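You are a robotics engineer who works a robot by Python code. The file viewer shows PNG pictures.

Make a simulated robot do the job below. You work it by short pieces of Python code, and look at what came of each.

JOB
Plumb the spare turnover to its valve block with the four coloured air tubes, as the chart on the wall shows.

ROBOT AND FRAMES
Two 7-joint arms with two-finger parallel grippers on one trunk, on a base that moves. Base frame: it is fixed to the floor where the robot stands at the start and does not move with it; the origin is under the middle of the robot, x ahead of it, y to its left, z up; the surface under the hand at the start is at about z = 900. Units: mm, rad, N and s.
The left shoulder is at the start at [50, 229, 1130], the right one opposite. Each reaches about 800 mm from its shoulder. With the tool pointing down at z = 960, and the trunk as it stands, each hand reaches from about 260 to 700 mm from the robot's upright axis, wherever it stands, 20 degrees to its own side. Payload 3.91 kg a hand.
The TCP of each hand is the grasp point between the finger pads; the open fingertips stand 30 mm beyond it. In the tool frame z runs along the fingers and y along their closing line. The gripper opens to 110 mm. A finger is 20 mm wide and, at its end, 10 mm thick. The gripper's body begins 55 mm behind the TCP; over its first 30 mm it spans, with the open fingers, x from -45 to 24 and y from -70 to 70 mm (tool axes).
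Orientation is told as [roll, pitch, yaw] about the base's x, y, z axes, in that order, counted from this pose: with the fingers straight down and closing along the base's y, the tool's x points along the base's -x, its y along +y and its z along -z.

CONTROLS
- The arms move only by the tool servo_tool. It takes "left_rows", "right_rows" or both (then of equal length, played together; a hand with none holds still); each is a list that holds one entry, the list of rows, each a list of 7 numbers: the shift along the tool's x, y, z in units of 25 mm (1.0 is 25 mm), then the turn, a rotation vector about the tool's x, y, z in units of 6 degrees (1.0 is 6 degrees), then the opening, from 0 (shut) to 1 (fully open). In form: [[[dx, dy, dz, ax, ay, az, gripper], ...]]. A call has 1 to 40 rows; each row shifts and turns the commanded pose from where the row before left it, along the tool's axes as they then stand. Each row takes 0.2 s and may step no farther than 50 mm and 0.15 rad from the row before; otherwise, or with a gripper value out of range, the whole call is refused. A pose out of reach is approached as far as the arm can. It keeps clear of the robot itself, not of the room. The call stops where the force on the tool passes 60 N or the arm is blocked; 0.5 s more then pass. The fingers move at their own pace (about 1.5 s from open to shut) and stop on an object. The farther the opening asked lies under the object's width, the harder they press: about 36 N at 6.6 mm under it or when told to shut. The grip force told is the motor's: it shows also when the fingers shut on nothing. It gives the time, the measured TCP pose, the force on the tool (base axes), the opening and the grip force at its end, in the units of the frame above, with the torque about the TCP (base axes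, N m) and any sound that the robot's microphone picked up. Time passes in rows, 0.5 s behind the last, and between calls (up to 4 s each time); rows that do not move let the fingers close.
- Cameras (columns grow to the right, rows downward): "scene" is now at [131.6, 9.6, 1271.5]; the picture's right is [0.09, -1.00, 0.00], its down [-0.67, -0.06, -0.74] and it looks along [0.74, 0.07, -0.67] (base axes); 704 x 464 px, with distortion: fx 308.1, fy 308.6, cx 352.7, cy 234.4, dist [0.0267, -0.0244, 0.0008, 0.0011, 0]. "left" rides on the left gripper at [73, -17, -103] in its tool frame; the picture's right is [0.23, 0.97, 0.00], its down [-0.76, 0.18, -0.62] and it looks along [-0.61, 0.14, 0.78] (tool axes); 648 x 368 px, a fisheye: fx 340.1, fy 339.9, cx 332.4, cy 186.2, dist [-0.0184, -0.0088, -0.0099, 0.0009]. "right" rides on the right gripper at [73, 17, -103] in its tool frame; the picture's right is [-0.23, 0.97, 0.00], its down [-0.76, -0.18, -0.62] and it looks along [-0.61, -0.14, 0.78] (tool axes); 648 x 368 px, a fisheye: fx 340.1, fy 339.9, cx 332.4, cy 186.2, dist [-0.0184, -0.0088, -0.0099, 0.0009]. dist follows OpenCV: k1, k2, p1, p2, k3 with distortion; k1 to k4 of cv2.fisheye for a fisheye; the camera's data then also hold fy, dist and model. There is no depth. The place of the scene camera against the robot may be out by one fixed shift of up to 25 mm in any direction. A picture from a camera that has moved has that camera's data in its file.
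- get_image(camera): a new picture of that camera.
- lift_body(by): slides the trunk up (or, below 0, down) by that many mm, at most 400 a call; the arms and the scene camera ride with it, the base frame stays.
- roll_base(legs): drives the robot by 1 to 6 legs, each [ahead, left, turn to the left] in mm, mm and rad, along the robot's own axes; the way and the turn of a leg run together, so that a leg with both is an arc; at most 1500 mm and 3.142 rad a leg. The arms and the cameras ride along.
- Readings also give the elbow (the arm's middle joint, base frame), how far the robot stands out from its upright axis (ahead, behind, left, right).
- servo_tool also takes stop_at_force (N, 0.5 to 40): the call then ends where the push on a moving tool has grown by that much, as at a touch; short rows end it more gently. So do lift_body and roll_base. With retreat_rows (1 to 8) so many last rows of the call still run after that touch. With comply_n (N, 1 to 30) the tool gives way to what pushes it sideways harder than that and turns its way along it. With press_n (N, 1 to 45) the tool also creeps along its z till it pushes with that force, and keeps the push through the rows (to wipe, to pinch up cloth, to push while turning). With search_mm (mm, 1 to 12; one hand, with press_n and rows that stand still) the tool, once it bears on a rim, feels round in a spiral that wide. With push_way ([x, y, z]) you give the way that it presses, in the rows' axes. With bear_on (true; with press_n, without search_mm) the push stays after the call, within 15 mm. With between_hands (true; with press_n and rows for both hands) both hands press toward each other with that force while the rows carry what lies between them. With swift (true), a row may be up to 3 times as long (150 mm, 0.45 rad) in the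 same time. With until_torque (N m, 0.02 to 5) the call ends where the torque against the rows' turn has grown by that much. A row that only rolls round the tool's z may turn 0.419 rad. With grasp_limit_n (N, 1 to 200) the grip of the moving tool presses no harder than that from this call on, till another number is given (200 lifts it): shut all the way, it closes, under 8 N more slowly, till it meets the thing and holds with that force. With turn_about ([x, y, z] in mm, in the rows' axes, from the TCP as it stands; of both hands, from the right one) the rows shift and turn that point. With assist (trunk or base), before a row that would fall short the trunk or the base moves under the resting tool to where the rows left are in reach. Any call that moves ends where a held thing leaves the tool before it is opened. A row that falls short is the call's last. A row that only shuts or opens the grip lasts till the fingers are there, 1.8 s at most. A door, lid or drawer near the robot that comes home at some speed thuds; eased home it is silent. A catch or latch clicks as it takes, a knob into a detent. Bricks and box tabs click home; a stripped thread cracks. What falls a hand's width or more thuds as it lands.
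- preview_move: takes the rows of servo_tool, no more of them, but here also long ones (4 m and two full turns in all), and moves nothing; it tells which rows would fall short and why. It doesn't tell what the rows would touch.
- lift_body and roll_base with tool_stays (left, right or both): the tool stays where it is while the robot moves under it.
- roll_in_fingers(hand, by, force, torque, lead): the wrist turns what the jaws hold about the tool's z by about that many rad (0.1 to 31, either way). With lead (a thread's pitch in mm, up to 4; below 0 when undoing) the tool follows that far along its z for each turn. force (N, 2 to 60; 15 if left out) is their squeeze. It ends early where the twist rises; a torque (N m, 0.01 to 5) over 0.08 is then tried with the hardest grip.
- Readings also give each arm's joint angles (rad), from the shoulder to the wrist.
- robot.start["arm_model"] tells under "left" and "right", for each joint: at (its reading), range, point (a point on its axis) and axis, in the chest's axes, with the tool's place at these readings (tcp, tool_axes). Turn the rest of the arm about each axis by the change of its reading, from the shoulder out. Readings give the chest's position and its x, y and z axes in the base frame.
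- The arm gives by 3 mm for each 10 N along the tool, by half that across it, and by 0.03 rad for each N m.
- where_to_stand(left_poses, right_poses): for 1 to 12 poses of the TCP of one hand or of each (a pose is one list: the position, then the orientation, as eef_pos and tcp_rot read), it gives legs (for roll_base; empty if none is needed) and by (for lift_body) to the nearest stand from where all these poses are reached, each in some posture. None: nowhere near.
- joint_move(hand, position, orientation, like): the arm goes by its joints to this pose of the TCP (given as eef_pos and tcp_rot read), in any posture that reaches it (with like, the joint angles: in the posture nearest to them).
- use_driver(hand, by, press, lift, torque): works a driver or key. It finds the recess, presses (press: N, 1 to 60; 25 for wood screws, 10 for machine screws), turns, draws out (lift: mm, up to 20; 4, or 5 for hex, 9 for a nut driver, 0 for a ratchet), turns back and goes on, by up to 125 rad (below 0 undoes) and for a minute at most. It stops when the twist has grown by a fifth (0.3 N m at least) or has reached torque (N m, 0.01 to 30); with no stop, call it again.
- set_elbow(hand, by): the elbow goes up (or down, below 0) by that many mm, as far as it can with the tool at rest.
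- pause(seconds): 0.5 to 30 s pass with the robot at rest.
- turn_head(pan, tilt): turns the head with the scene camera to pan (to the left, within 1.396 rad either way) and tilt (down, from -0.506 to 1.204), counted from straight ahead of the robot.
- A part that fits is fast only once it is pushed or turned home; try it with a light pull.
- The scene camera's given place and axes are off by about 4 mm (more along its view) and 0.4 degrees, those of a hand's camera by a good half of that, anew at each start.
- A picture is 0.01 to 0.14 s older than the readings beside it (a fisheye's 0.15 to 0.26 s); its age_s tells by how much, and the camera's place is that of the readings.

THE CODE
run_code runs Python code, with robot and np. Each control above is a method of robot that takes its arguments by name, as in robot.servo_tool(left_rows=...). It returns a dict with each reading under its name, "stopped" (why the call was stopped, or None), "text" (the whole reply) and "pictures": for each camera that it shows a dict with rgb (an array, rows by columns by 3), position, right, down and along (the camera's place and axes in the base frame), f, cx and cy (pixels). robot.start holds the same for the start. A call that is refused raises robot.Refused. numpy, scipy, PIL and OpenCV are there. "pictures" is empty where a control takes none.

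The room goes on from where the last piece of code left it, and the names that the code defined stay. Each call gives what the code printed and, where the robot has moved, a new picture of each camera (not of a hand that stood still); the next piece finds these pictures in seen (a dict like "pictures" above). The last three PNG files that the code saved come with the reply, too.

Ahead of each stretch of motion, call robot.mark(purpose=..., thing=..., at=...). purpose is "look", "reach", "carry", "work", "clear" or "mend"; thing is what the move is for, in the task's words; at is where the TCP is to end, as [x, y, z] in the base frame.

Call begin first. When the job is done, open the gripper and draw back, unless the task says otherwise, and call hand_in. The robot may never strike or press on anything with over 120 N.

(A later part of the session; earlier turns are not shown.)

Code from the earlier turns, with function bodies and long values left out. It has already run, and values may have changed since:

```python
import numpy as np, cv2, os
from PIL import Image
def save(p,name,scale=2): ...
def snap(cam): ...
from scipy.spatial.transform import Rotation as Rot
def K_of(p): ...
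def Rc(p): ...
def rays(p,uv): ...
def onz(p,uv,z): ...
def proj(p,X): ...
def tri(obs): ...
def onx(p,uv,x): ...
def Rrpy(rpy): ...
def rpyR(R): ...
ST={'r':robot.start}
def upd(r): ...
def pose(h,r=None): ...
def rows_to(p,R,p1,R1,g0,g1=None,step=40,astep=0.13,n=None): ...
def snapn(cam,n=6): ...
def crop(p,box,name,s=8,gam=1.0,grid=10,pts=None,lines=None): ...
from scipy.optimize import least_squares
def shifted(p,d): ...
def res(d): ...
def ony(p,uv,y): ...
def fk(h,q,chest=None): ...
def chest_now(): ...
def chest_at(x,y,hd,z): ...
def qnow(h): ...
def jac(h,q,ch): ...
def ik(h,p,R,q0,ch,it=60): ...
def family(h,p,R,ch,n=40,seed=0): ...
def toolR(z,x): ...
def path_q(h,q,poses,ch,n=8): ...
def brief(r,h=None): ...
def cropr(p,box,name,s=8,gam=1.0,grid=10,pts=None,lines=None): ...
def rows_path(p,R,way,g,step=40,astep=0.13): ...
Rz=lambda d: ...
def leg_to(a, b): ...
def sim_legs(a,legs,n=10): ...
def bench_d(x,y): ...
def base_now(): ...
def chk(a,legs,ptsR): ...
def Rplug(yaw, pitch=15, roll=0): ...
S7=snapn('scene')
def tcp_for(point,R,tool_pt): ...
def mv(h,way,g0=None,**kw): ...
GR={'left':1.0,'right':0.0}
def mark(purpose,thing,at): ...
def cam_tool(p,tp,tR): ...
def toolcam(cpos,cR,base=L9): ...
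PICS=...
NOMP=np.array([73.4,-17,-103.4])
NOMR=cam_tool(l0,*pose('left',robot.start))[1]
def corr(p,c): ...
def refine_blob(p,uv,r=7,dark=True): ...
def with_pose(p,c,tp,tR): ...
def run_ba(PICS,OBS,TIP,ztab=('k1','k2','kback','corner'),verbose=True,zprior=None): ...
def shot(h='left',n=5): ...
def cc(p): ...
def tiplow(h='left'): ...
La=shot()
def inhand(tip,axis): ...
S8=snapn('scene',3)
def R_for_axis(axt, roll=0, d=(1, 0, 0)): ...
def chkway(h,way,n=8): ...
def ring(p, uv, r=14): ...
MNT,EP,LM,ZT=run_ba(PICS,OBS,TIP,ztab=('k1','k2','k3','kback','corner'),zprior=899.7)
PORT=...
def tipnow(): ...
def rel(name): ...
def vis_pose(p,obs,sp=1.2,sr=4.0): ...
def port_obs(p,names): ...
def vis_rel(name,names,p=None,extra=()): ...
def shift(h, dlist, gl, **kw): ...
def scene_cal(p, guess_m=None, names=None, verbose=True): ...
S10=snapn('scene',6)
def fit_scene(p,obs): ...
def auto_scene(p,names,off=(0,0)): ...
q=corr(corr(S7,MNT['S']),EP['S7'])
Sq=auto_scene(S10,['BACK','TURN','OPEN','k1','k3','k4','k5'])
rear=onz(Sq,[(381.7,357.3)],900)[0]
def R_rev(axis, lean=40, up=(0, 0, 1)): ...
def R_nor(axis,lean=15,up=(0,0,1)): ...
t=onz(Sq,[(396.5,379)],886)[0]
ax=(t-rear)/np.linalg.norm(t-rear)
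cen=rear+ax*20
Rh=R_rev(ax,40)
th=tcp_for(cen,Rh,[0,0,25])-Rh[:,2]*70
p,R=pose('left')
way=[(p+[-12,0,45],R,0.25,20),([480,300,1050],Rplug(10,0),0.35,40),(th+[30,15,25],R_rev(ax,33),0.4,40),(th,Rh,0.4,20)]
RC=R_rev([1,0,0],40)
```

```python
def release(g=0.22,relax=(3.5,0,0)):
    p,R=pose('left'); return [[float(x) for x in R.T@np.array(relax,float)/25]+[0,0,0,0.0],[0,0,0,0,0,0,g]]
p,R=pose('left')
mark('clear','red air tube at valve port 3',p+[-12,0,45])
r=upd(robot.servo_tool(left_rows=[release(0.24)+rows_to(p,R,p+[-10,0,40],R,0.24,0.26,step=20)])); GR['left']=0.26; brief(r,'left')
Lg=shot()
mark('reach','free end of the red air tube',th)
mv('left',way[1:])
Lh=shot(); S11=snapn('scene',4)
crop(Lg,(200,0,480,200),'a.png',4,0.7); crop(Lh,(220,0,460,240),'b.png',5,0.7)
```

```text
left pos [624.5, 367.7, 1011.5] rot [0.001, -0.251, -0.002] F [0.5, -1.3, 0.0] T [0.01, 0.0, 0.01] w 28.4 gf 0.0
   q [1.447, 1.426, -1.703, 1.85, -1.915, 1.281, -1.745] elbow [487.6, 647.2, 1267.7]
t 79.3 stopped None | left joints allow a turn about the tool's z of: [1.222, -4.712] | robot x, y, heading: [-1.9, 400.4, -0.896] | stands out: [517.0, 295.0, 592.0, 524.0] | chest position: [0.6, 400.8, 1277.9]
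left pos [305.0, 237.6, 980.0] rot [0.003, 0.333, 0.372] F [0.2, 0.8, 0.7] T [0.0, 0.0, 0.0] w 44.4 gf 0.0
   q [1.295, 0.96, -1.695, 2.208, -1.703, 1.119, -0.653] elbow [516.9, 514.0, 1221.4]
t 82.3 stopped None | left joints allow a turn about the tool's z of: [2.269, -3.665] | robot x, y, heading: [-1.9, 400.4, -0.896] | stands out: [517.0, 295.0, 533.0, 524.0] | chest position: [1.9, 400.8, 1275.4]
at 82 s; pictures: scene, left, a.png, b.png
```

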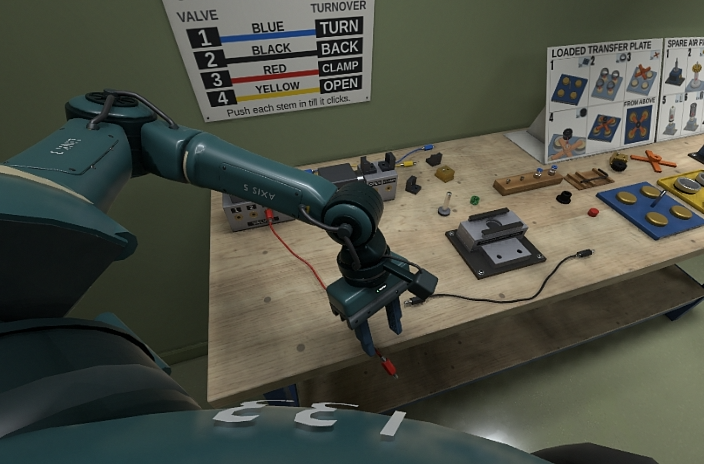

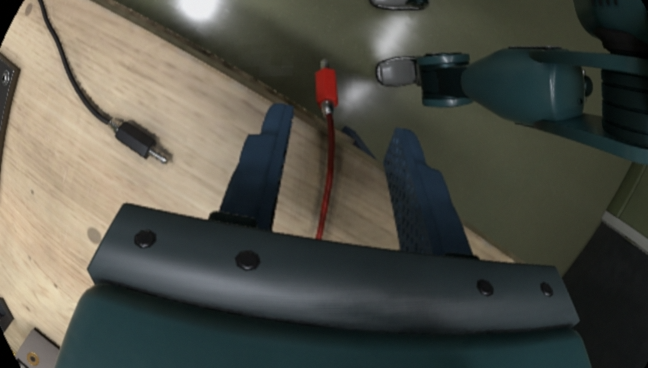

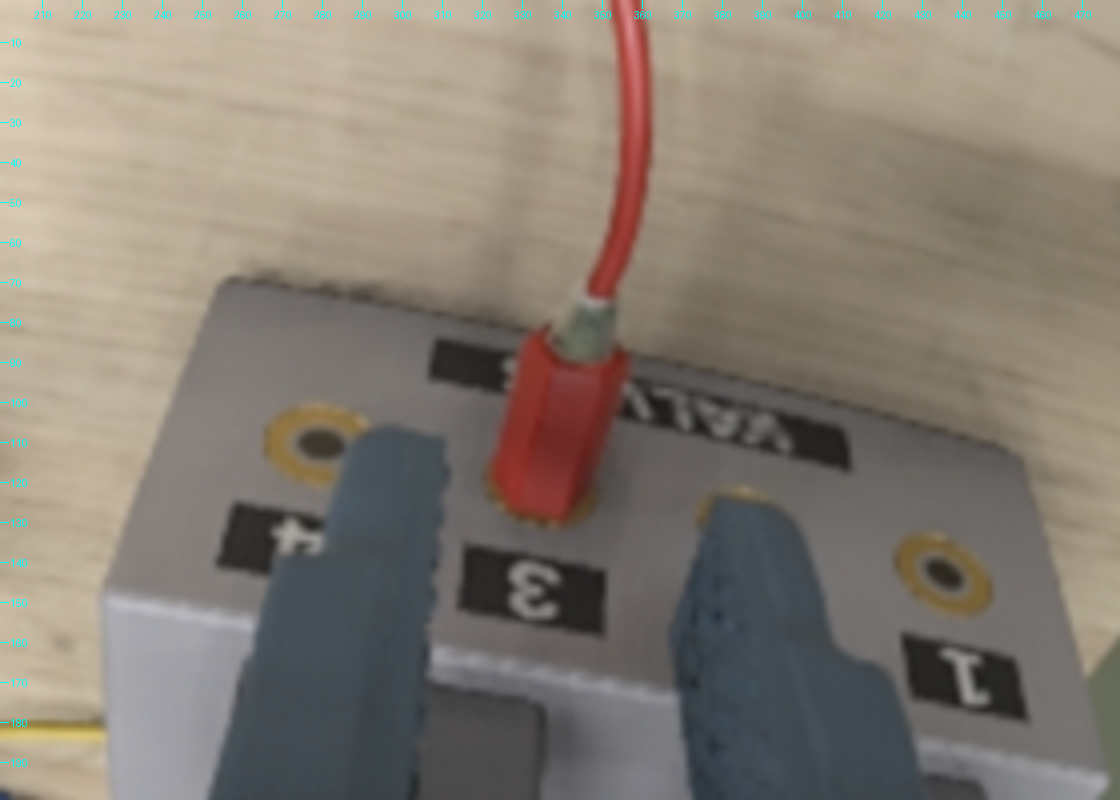

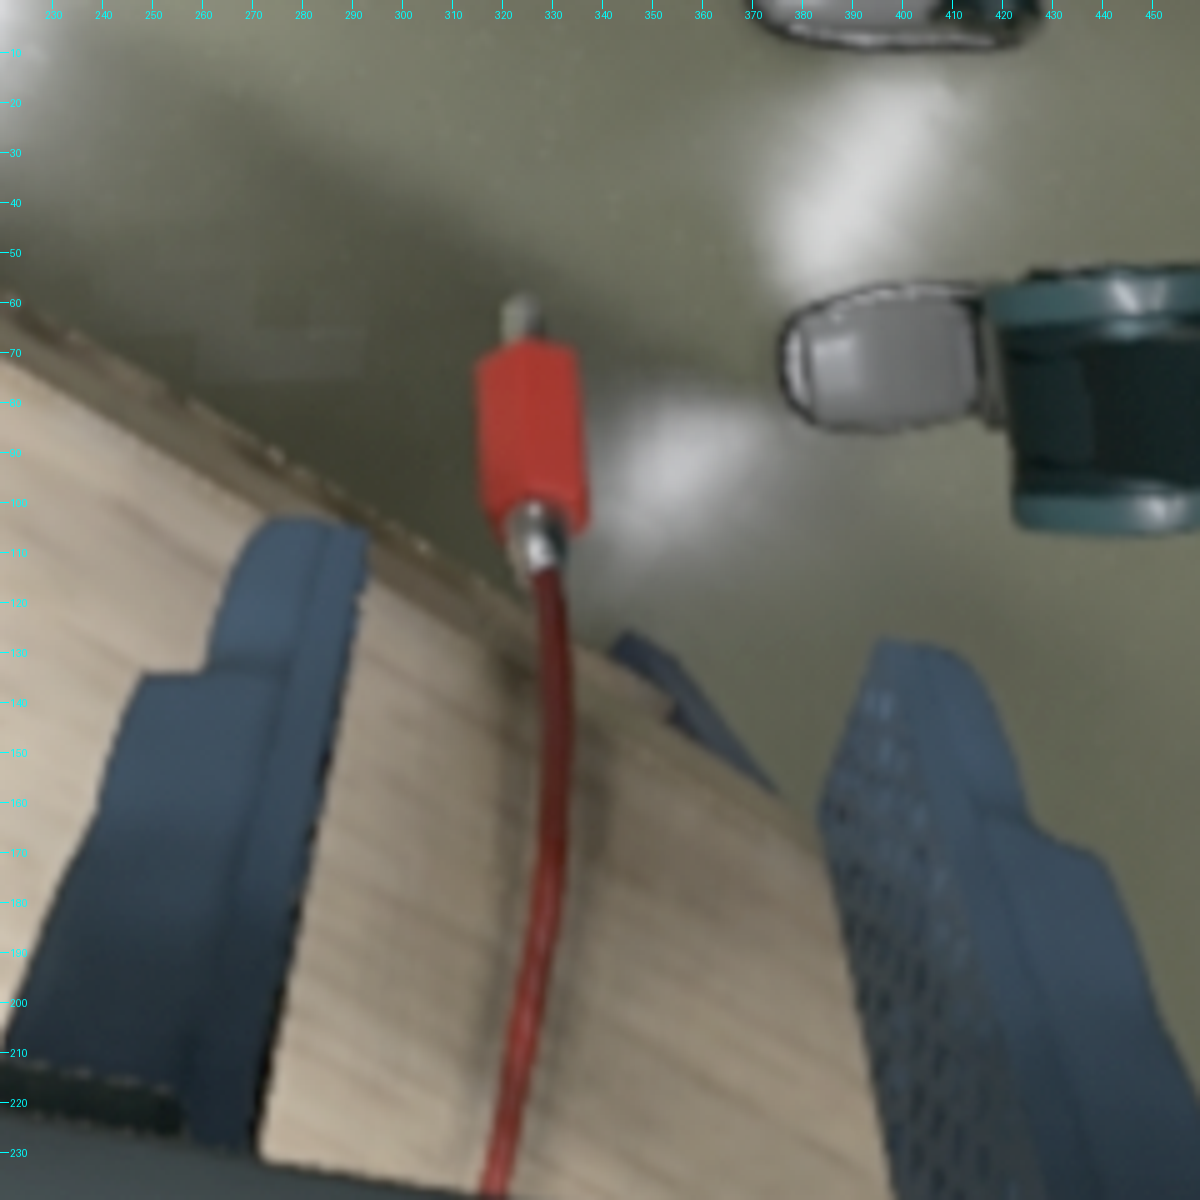

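```python
from scipy.spatial import ConvexHull
PL,PR,STEM=24.0,7.2,14.0
def plug_frame(x):
    c=x[:3]; R=Rot.from_euler('xyz',[x[5],x[4],x[3]]).as_matrix(); return c,R   # x[3] yaw, x[4] nose-down pitch, x[5] roll
def ringpts(s,r,n=6,ph=0): 
    a=np.arange(n)*2*np.pi/n+ph; return np.c_[np.full(n,s),r*np.cos(a),r*np.sin(a)]
def plug_parts(x,PL=None,PR_=None):
    PL=PL or globals()['PL']; PR_=PR_ or PR
    c,R=plug_frame(x); T=lambda P:P@R.T+c
    body=T(np.r_[ringpts(-PL/2,PR_),ringpts(PL/2,PR_)])
    stem=T(np.r_[ringpts(PL/2,3,12),ringpts(PL/2+STEM-2,3,12),ringpts(PL/2+STEM,1.8,12)])
    col=T(np.r_[ringpts(-PL/2,5.3,12),ringpts(-PL/2-9,3,12),ringpts(-PL/2-18,3.5,12)])
    return body,stem,col
def sdf(uv,G):
    h=ConvexHull(uv); return (G@h.equations[:,:2].T+h.equations[:,2]).max(1)
def colour(rgb,c):
    a=rgb.astype(float); R_,G_,B_=a[...,0],a[...,1],a[...,2]; s=R_+G_+B_+30
    return {'red':(R_-G_)/s,'blue':(B_-R_)/s,'yellow':(np.minimum(R_,G_)-B_)/s,'black':-np.log(s)}[c]
def finger_boxes(p,w):
    out=[]
    for sg in(-1,1):
        P=np.array([[a,sg*(w/2+b),c] for a in(-10.3,10.3) for b,c in[(-0.3,30.3),(10,30.3),(-0.3,-55),(14,-55),(14,5)]]); out.append(P@p['tR'].T+p['tp'])
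    return out
def fit_plug(views,x0,col,free=(0,1,2,3,4,5),prior=None,show=None,dims=False):
    x0=np.array(x0,float); x=x0.copy(); dm=np.array([PL,PR])
    for it,sig in enumerate((2.0,1.0,0.55,0.55)):
        data=[]
        for q,occ in views:
            b,s,cl=plug_parts(x,*dm); u=proj(q,b); m=4+int(3*sig)
            lo=np.floor(u.min(0)-m).astype(int).clip(0); hi=np.ceil(u.max(0)+m).astype(int)
            o=colour(q['rgb'],col)[lo[1]:hi[1],lo[0]:hi[0]]; yy,xx=np.mgrid[:o.shape[0],:o.shape[1]]; G=np.c_[xx.ravel()+lo[0],yy.ravel()+lo[1]].astype(float); o=o.ravel()
            sd=sdf(u,G); w_=(sdf(proj(q,cl),G)>1)&(sdf(proj(q,s),G)>1)
            if it==0: w_=(sdf(proj(q,cl),G)>0)
            for B in occ: w_&=sdf(proj(q,B),G)>0.7
            fg=np.percentile(o[w_&(sd<0)],45); bg=np.median(o[w_&(sd>1.5)])
            o=np.clip((o-bg)/(fg-bg),0,1); o=np.clip((o-0.5)*1.6+0.5,0,1); data.append((q,G[w_],o[w_]))
        fr=list(free)
        def f(v):
            y=x.copy(); y[fr]=v[:len(fr)]; d_=v[len(fr):] if dims else dm; b,_,_=plug_parts(y,*d_); out=[]
            for q,G,o in data: out.append((1/(1+np.exp(np.clip(sdf(proj(q,b),G)/(sig*0.6),-30,30)))-o)/0.25)
            if prior is not None: out.append(prior(y))
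            return np.concatenate(out)
        v0=np.r_[x[fr],dm] if dims else x[fr]
        sc=np.array([1,1,1,.05,.05,.05])[fr]; sc=np.r_[sc,1,1] if dims else sc
        s_=least_squares(f,v0,x_scale=sc,loss='soft_l1',diff_step=None); x[fr]=s_.x[:len(fr)]
        if dims: dm=s_.x[len(fr):]
    print('plug',x[:3],'yaw,pitch,roll',np.degrees(x[3:]).round(1),'cost',round(s_.cost,1),dm if dims else '')
    if show:
        ims=[]
        for q,occ in views:
            b,s,cl=plug_parts(x,*dm); u=proj(q,b); cen=u.mean(0).astype(int); hw=int(np.ptp(u,axis=0).max()*1.1)+6
            L=[np.r_[u[:6],u[:1]],np.r_[u[6:],u[6:7]]]+[u[[i,i+6]] for i in range(6)]; us=proj(q,s); hs=ConvexHull(us).vertices; L.append(us[np.r_[hs,hs[:1]]])
            crop(q,(cen[0]-hw,cen[1]-hw,cen[0]+hw,cen[1]+hw),'_t.png',560/(2*hw),0.7,lines=L); ims.append(np.array(Image.open('_t.png').convert('RGB').resize((560,560))))
        os.remove('_t.png'); Image.fromarray(np.hstack(ims)).save(show)
    return x
xa=fit_plug([(cc(La),[]),(cc(PICS['L9'][0]),[])],[343.6,346,905.9,np.pi/2,0,0],'red',free=(0,1,3),show='a.png',dims=True)
Sq=auto_scene(S11,['k1','k4','k5','CLAMP'])
xh=fit_plug([(cc(Lh),[]),(Sq,[])],[277,227,891,np.radians(-160),np.radians(30),0.2],'red',show='b.png')
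```

```text
plug [344.2  346.86 905.9 ] yaw,pitch,roll [90.6  0.   0. ] cost 197.9 [24.08  7.07]
scene fix [-2.38  1.69 -4.93 -2.7   0.14 -0.62] res [0.1 0.3 9.  0.5]
plug [283.03 222.92 874.61] yaw,pitch,roll [-145.2   37.3   37.8] cost 56.6
at 82 s; pictures: a.png, b.png
```

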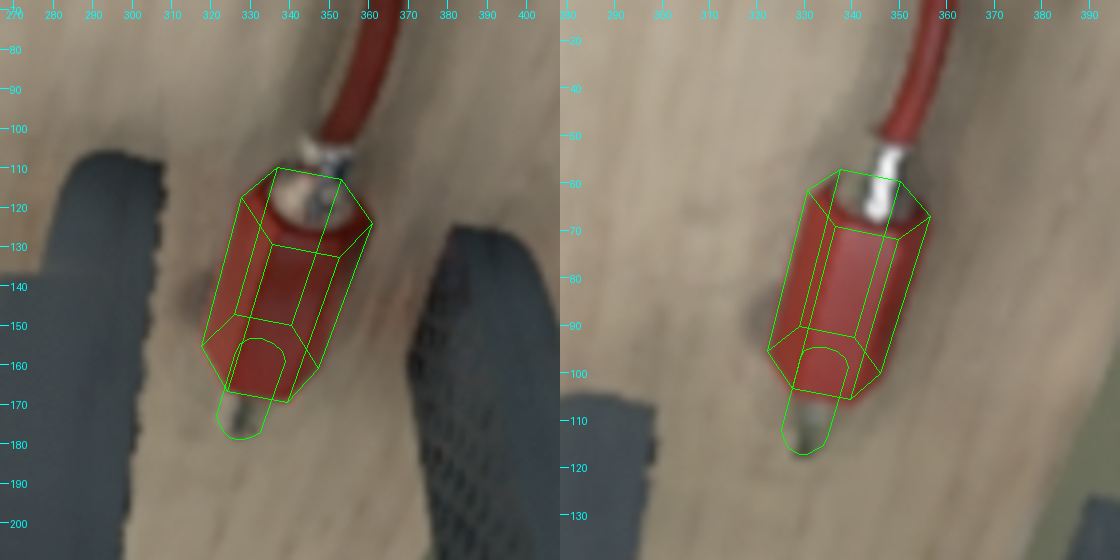

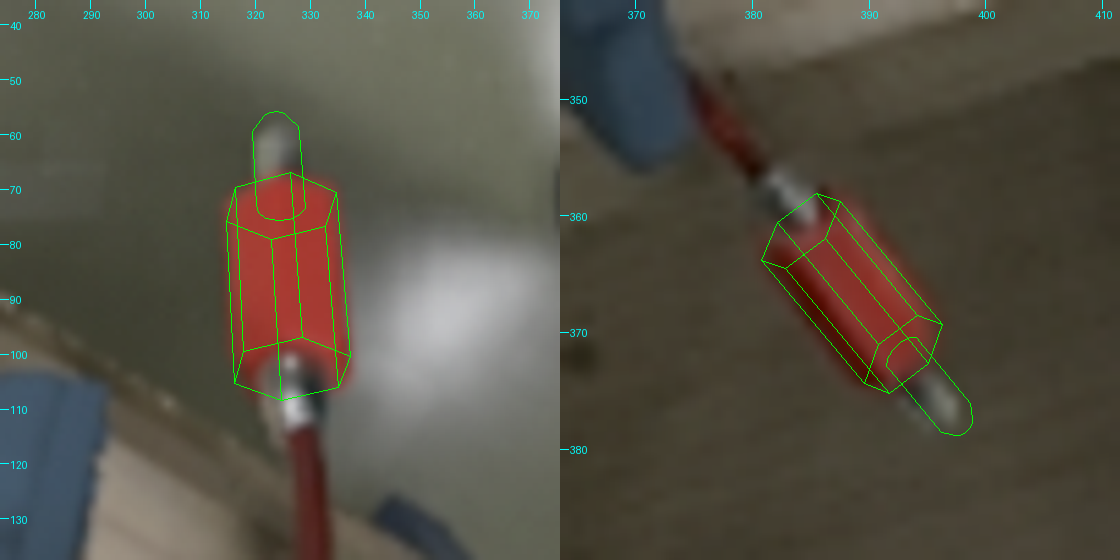

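```python
PR=7.1
def plug_axis(x): return plug_frame(x)[1][:,0]
ax=plug_axis(xh); Rh=R_rev(ax,35); gp=xh[:3]-ax*1.5
th=tcp_for(gp,Rh,[0,0,24.5])
mark('reach','free end of the red air tube',th)
mv('left',[(th-Rh[:,2]*32,Rh,0.24,15)])
Li=shot(); S12=snapn('scene',4); crop(S12,(340,290,440,400),'a.png',8,0.7)
wv=ST['r']['left_grip_width']
xi=fit_plug([(cc(Li),finger_boxes(Li,wv)),(cc(Lh),[]),(Sq,[])],xh,'red',show='b.png')
xi2=fit_plug([(cc(Li),finger_boxes(Li,wv))],xi,'red')
```

```text
left pos [282.4, 222.8, 930.7] rot [-0.005, -0.04, 0.609] F [0.1, -0.8, 0.0] T [0.0, 0.0, -0.02] w 26.1 gf 0.0
   q [1.258, 0.618, -1.803, 2.131, -2.023, 1.41, -0.049] elbow [494.0, 411.8, 1188.3]
t 83.6 stopped None | left joints allow a turn about the tool's z of: [3.142, -3.491] | robot x, y, heading: [-1.9, 400.4, -0.896] | stands out: [517.0, 295.0, 456.0, 524.0] | chest position: [1.9, 400.8, 1275.4]
plug [282.72 222.74 874.32] yaw,pitch,roll [-144.9   40.5   26.2] cost 185.9 
plug [282.25 222.32 874.12] yaw,pitch,roll [-142.6   23.3   27.6] cost 35.0
at 84 s; pictures: scene, left, a.png, b.png
```

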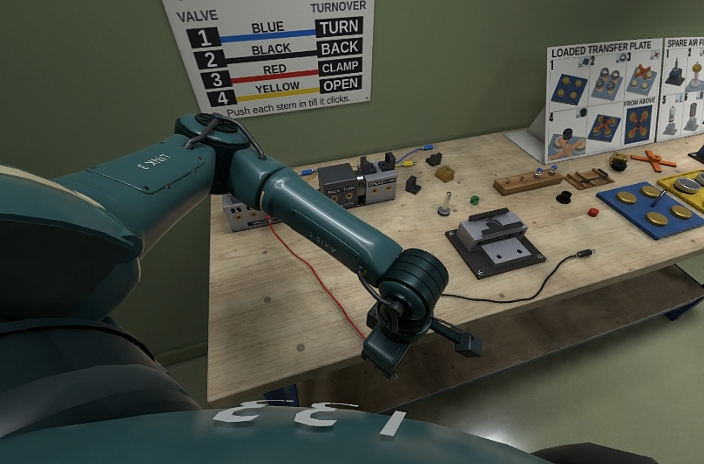

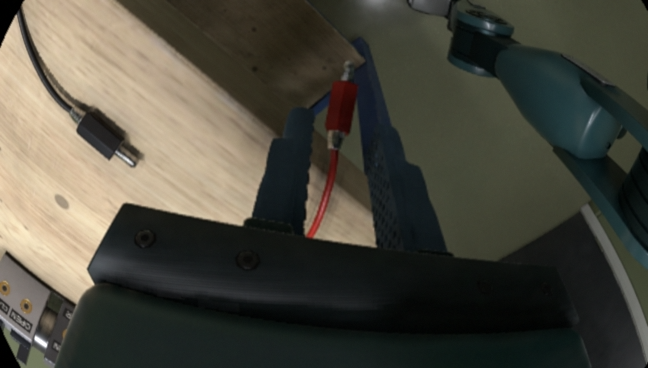

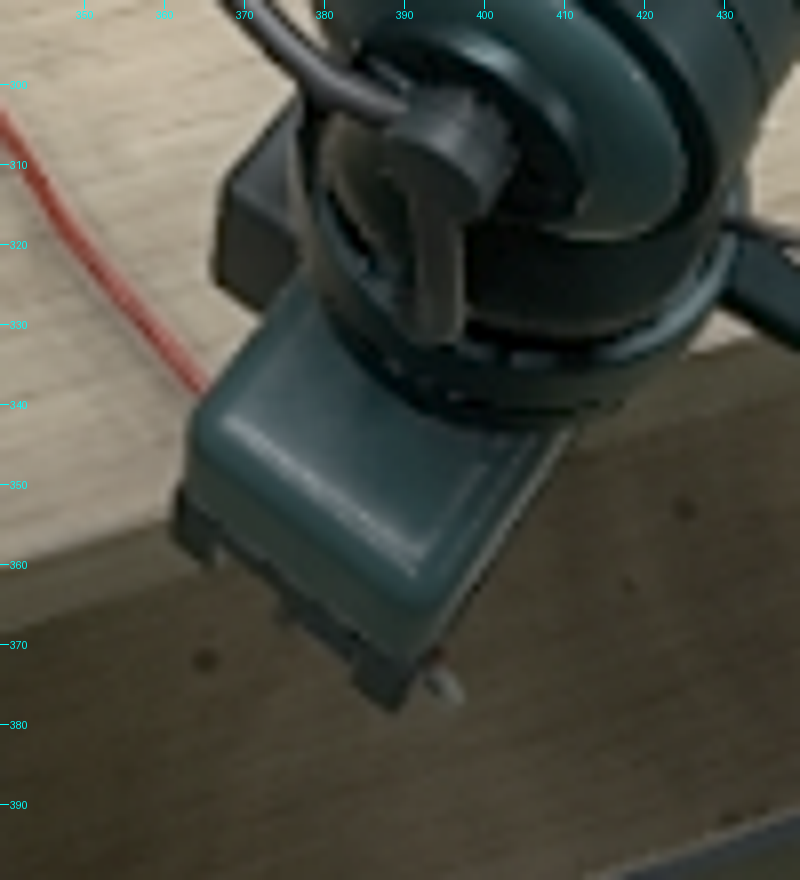

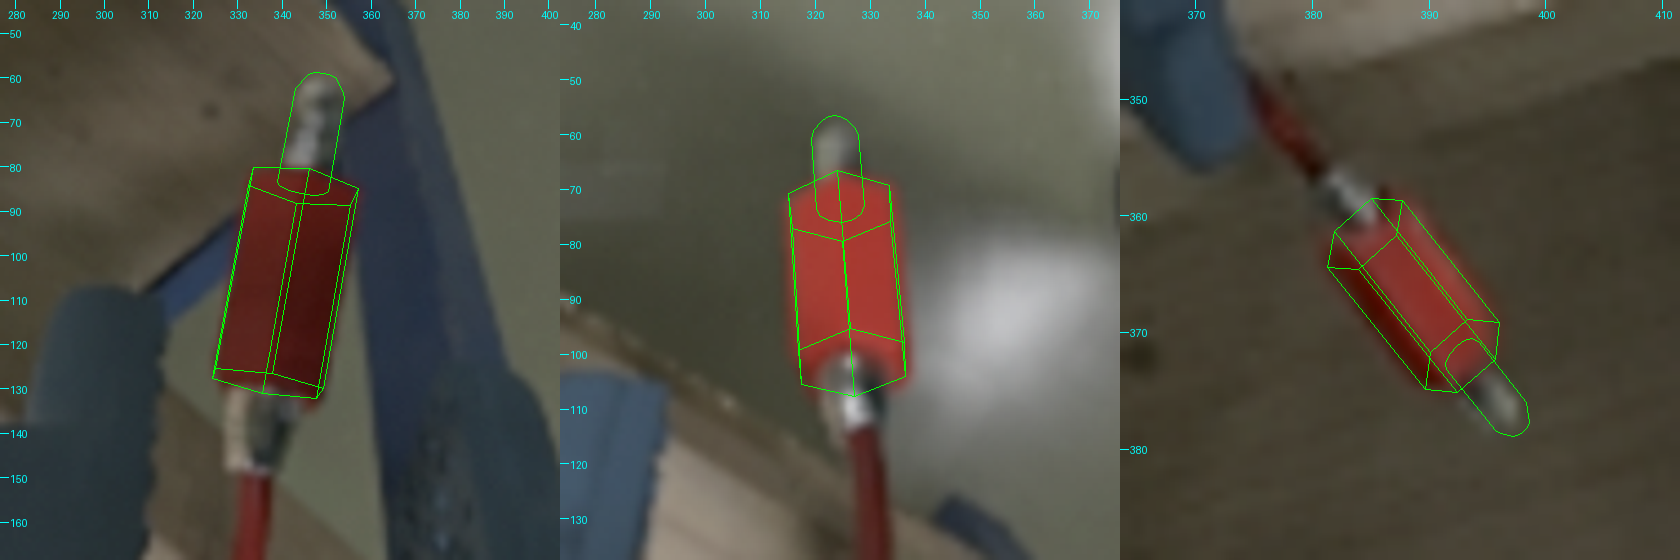

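```python
print('collar',tri([(cc(Li),(333.5,149)),(cc(Lh),(328.3,114.3))]),tri([(cc(Li),(333.5,149)),(cc(Lh),(328.3,114.3)),(Sq,(381.4,357.2))]))
print('tip',tri([(cc(Li),(348,61.3)),(cc(Lh),(323.8,59.3))]),tri([(cc(Li),(348,61.3)),(cc(Lh),(323.8,59.3)),(Sq,(397,378))]))
for pit in (30,35,40,45,50):
    x=xi.copy(); x[4]=np.radians(pit)
    x=fit_plug([(cc(Li),finger_boxes(Li,wv)),(cc(Lh),[])],x,'red',free=(0,1,2,3,5))
    c,R=plug_frame(x); P=[c+R[:,0]*26,c-R[:,0]*21]
    print('   ',proj(cc(Li),P).ravel().round(1),proj(cc(Lh),P).ravel().round(1),proj(Sq,P).ravel().round(1))
crop(Li,(310,50,380,160),'a.png',9,0.5); crop(Lh,(295,45,355,125),'b.png',11,0.5)
```

```text
collar (array([295.95, 232.26, 890.03]), [0.1, 0.1]) (array([295.81, 232.18, 890.13]), [0.1, 0.1, 0.2])
tip (array([267.22, 211.77, 857.15]), [0.3, 0.3]) (array([267.3 , 211.99, 856.22]), [0.4, 0.4, 0.2])
plug [282.96 223.07 872.97] yaw,pitch,roll [-143.5   30.    28. ] cost 184.8 
    [349.6  57.6 333.5 145.5] [322.9  54.9 328.3 116.4] [399.2 378.2 379.7 358. ]
plug [282.82 222.87 873.81] yaw,pitch,roll [-144.2   35.    27.1] cost 174.9 
    [349.4  58.7 333.4 146.1] [323.2  56.3 328.  115.1] [398.5 378.1 380.5 357.7]
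plug [282.69 222.68 874.55] yaw,pitch,roll [-144.8   40.    26.2] cost 171.7 
    [349.1  60.1 333.4 146.3] [323.3  58.  327.7 113.5] [397.8 378.  381.3 357.5]
plug [282.45 222.4  875.31] yaw,pitch,roll [-145.6   45.    25.2] cost 173.6 
    [348.8  61.6 333.5 146. ] [323.6  59.7 327.4 111.4] [397.1 377.8 382.3 357.5]
plug [282.18 222.43 875.43] yaw,pitch,roll [-147.6   50.    17.6] cost 128.5 
    [349.4  63.5 333.6 144.8] [324.6  61.7 327.  109.2] [396.1 377.9 383.3 357.6]
at 84 s; pictures: a.png, b.png
```

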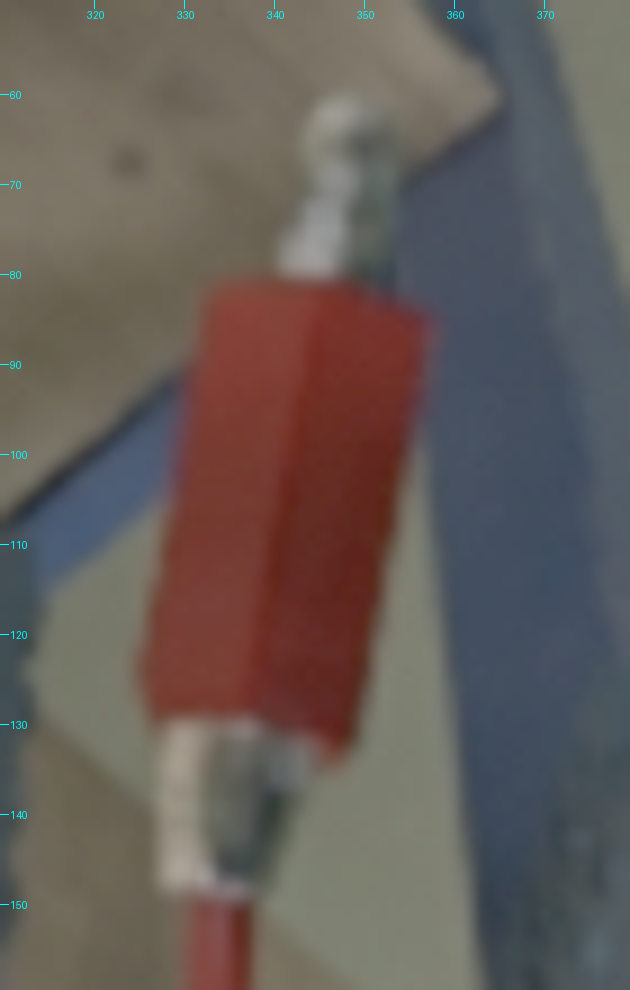

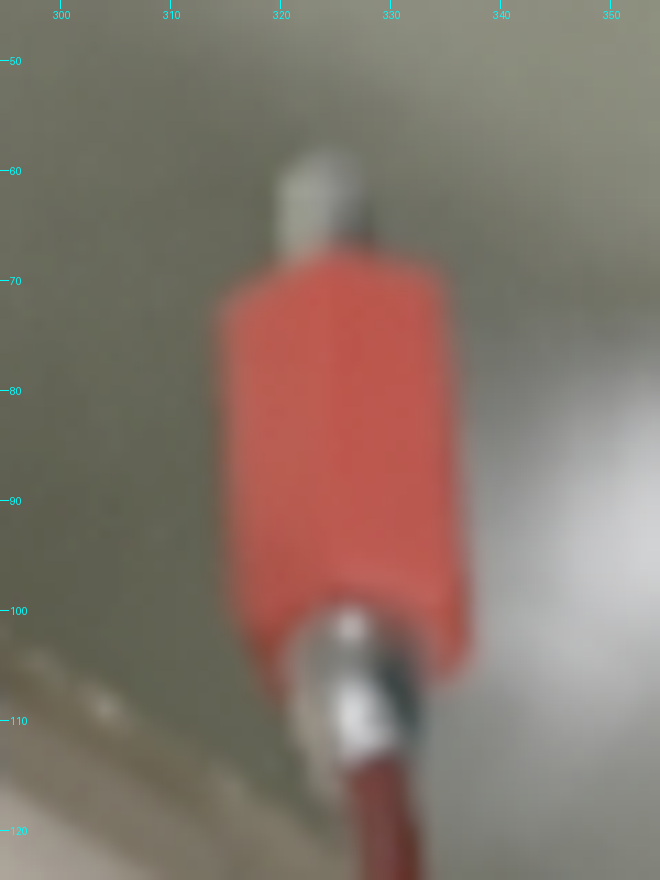

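```python
xi=np.array([282.6,222.7,874.7,np.radians(-144.9),np.radians(43),np.radians(25)])
ax=plug_axis(xi); Rh=R_rev(ax,36); gp=xi[:3]-ax*1.5
th=tcp_for(gp,Rh,[0,0,24.3])
fb=np.vstack(finger_boxes({'tR':Rh,'tp':th},24)); print('max x of fingers below bench top',fb[fb[:,2]<903][:,0].max())
mark('reach','free end of the red air tube',th)
r=mv('left',[(th-Rh[:,2]*12,Rh,0.22,10),(th,Rh,0.22,4)],stop_at_force=4)
Lj=shot(); p,R=pose('left'); print('plug in tool',R.T@(xi[:3]-p))
wv=ST['r']['left_grip_width']
xj=fit_plug([(cc(Lj),finger_boxes(Lj,wv))],xi,'red',free=(0,1,2,3,5),show='b.png'); print('plug in tool',R.T@(xj[:3]-p))
```

```text
max x of fingers below bench top 305.1100239356619
left pos [280.4, 221.1, 901.0] rot [0.0, -0.119, 0.611] F [-0.5, 0.6, -0.7] T [0.01, 0.0, 0.0] w 24.8 gf 0.1
   q [1.216, 0.541, -1.852, 2.046, -2.072, 1.44, -0.026] elbow [483.6, 396.4, 1171.7]
t 85.5 stopped None | left joints allow a turn about the tool's z of: [3.142, -3.491] | robot x, y, heading: [-1.9, 400.4, -0.896] | stands out: [517.0, 295.0, 436.0, 524.0] | chest position: [2.0, 400.8, 1275.4]
plug in tool [ 0.42  0.05 26.44]
plug [283.56 224.53 870.84] yaw,pitch,roll [-145.7   43.    19.2] cost 18.2 
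plug in tool [-0.95  0.99 30.49]
at 86 s; pictures: scene, left, b.png
```

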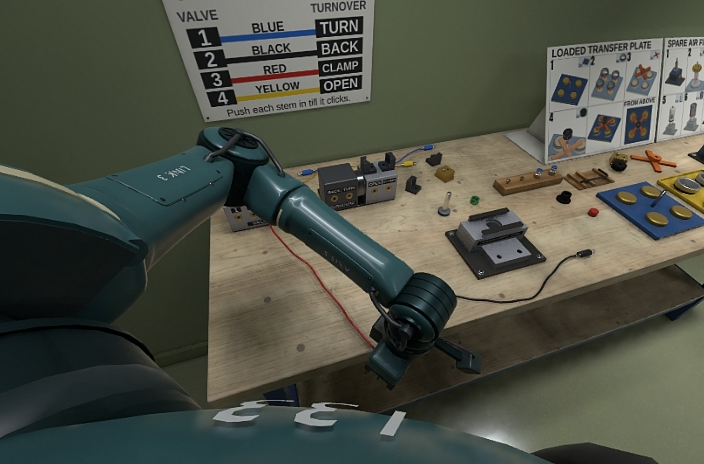

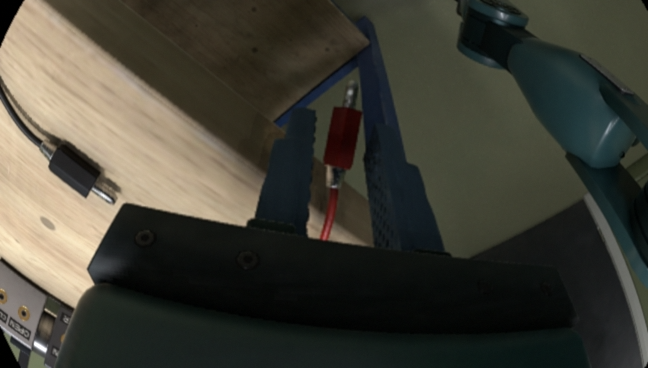

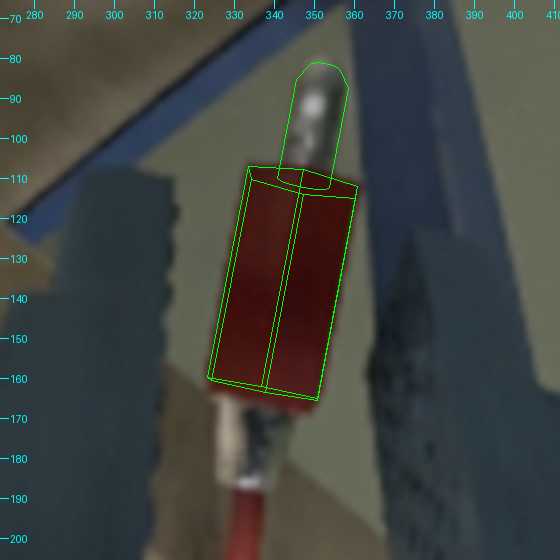

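```python
crop(Lj,(305,70,385,200),'a.png',8,0.5,pts=proj(cc(Lj),[xi[:3]+ax*26,xi[:3]-ax*22.5,xi[:3]+ax*12,xi[:3]-ax*12]))
T=tri([(cc(Li),(348.3,61.0)),(cc(Lh),(323.8,59.0)),(cc(Lj),(352,81))]); C=tri([(cc(Li),(333.5,149)),(cc(Lh),(328.3,114.3)),(cc(Lj),(332.8,187.5))])
print(T,C,np.linalg.norm(T[0]-C[0]))
p,R=pose('left'); print(R.T@(T[0]-p),R.T@(C[0]-p))
```

```text
(array([266.97, 211.82, 856.12]), [0.5, 0.2, 0.3]) (array([296.05, 232.44, 889.26]), [0.3, 0.1, 0.2]) 48.6748029114067
[21.54  0.1  42.62] [-17.8    0.31  13.95]
at 86 s; pictures: a.png
```

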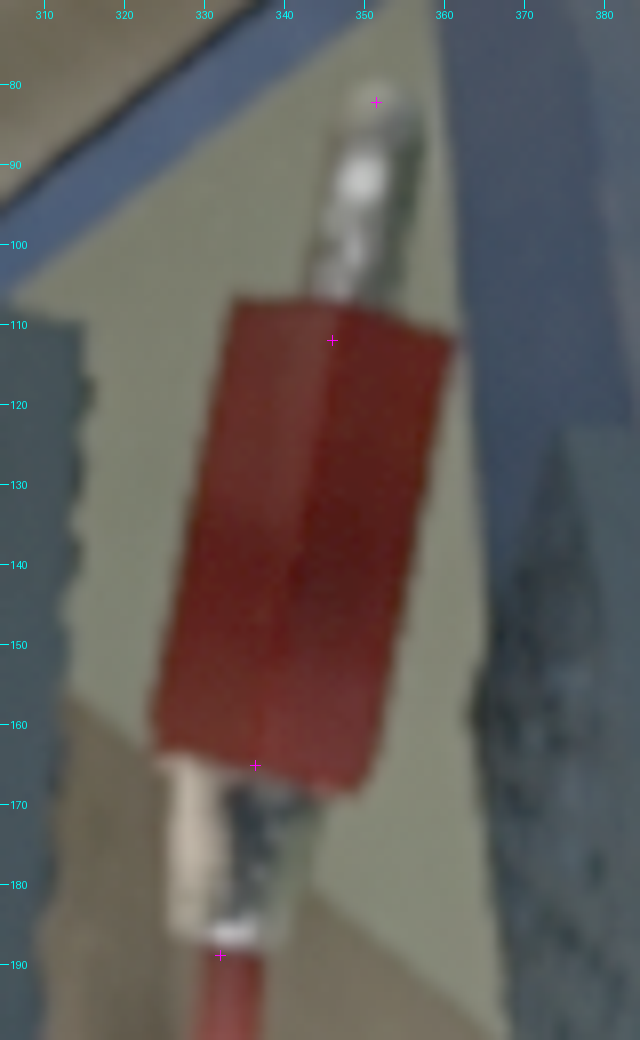

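```python
Tw,Cw=T[0],C[0]
p,R=pose('left')
mark('reach','free end of the red air tube',p+R@[-0.5,0,2.2])
r=shift('left',[R@[-0.5,0,2.2],[0,0,0],[0,0,0]],[0.22,0.22,0.0])
Lk=shot(); p,R=pose('left'); print(R.T@(Tw-p),R.T@(Cw-p))
crop(Lk,(305,70,385,200),'a.png',8,0.5,pts=proj(cc(Lk),[Tw,Cw]))
```

```text
left pos [281.4, 222.5, 899.3] rot [0.0, -0.119, 0.611] F [0.2, -0.2, 0.0] T [0.01, 0.03, 0.0] w 12.6 gf 36.0
   q [1.213, 0.543, -1.855, 2.042, -2.077, 1.436, -0.028] elbow [480.7, 395.4, 1172.6]
t 86.5 stopped None | left joints allow a turn about the tool's z of: [3.142, -3.491] | robot x, y, heading: [-1.9, 400.4, -0.896] | stands out: [517.0, 295.0, 436.0, 524.0] | chest position: [1.9, 400.8, 1275.4]
[22.95 -0.47 40.74] [-16.39  -0.26  12.07]
at 87 s; pictures: scene, left, a.png
```

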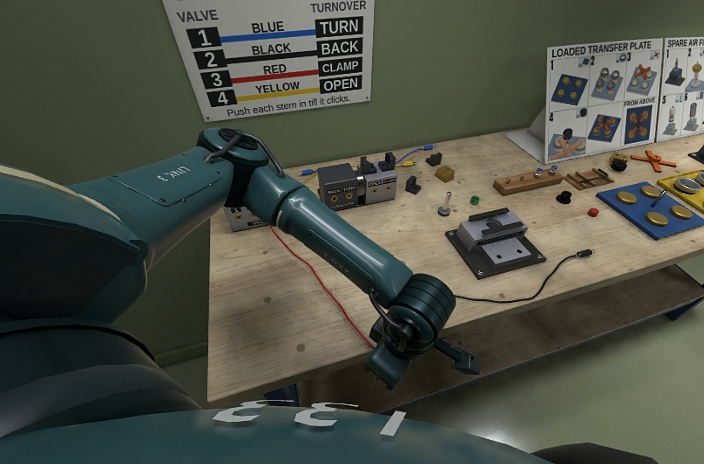

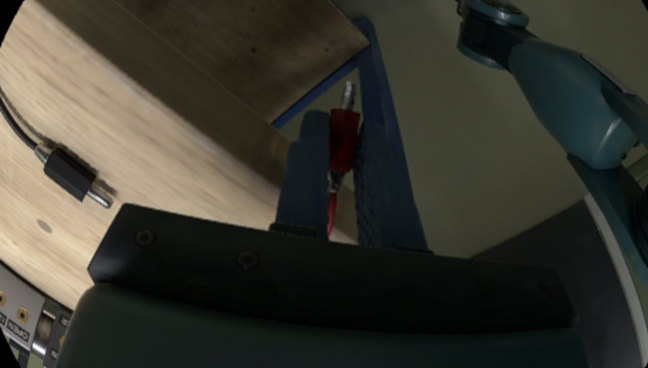

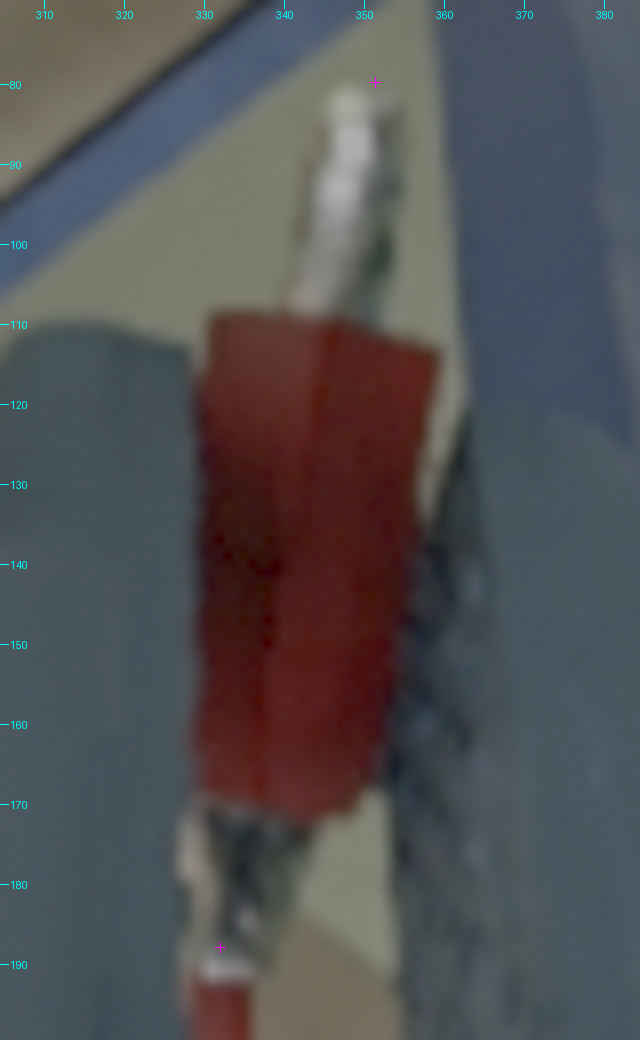

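```python
def toolcam_c(): return corr(toolcam(NOMP,NOMR),MNT['L'])
def inhand_from(tip_uv,col_uv,lean,sign=1,L=48.7):
    q=toolcam_c(); d1,d2=rays(q,[tip_uv,col_uv]); o=q['position']
    a=np.array([sign*np.cos(np.radians(lean)),np.sin(np.radians(lean))])*L
    s=np.linalg.solve(np.array([[d1[0],-d2[0]],[d1[2],-d2[2]]]),a); return o+d1*s[0],o+d2*s[1]
for lean in (30,36,42): print(lean,inhand_from((349.3,81),(332.3,191.5),lean))
Tt,Ct=inhand_from((349.3,81),(332.3,191.5),36); TIPT=Tt; AXT=(Tt-Ct)/np.linalg.norm(Tt-Ct)
def hd(yaw,pit=0): y,p_=np.radians([yaw,pit]); return np.array([np.cos(y)*np.cos(p_),np.sin(y)*np.cos(p_),-np.sin(p_)])
p,R=pose('left')
way=[(p+[5,3,40],R_rev(hd(-143,35),36),0,20),([350,190,990],R_rev(hd(-120,20),36),0,30),([430,150,1010],R_rev(hd(-80,10),36),0,30)]
chkway('left',way)
mark('carry','red air tube to the CLAMP port',[610,82,965])
mv('left',way)
Lm=shot(); S13=snapn('scene',5); crop(S13,(330,170,520,330),'a.png',7,0.7); crop(Lm,(305,70,385,200),'b.png',8,0.6)
```

```text
30 (array([23.6 , -1.8 , 36.77]), array([-18.57,   0.36,  12.42]))
36 (array([23.07, -1.6 , 38.25]), array([-16.33,  -0.16,   9.63]))
42 (array([23.09, -1.6 , 38.2 ]), array([-13.1 ,  -0.9 ,   5.61]))
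   [ 1.26  0.68 -1.77  2.16 -2.    1.37 -0.05] 0.1 [ 502.  430. 1193.]
   [ 1.28  0.91 -1.6   2.12 -1.87  1.17  0.03] 0.0 [ 516.  498. 1215.]
   [ 1.24  0.96 -1.5   2.04 -2.1   1.11  0.66] 0.0 [ 516.  513. 1214.]
left pos [429.2, 150.4, 1011.1] rot [0.0, 0.454, 1.737] F [0.5, 0.7, -0.5] T [-0.01, 0.0, -0.02] w 11.9 gf 35.9
   q [1.241, 0.965, -1.506, 2.04, -2.101, 1.098, 0.649] elbow [514.1, 514.9, 1216.7]
t 89.6 stopped None | left joints allow a turn about the tool's z of: [3.84, -2.443] | robot x, y, heading: [-1.9, 400.4, -0.896] | stands out: [517.0, 295.0, 534.0, 524.0] | chest position: [1.4, 400.6, 1278.3]
at 90 s; pictures: scene, left, a.png, b.png
```

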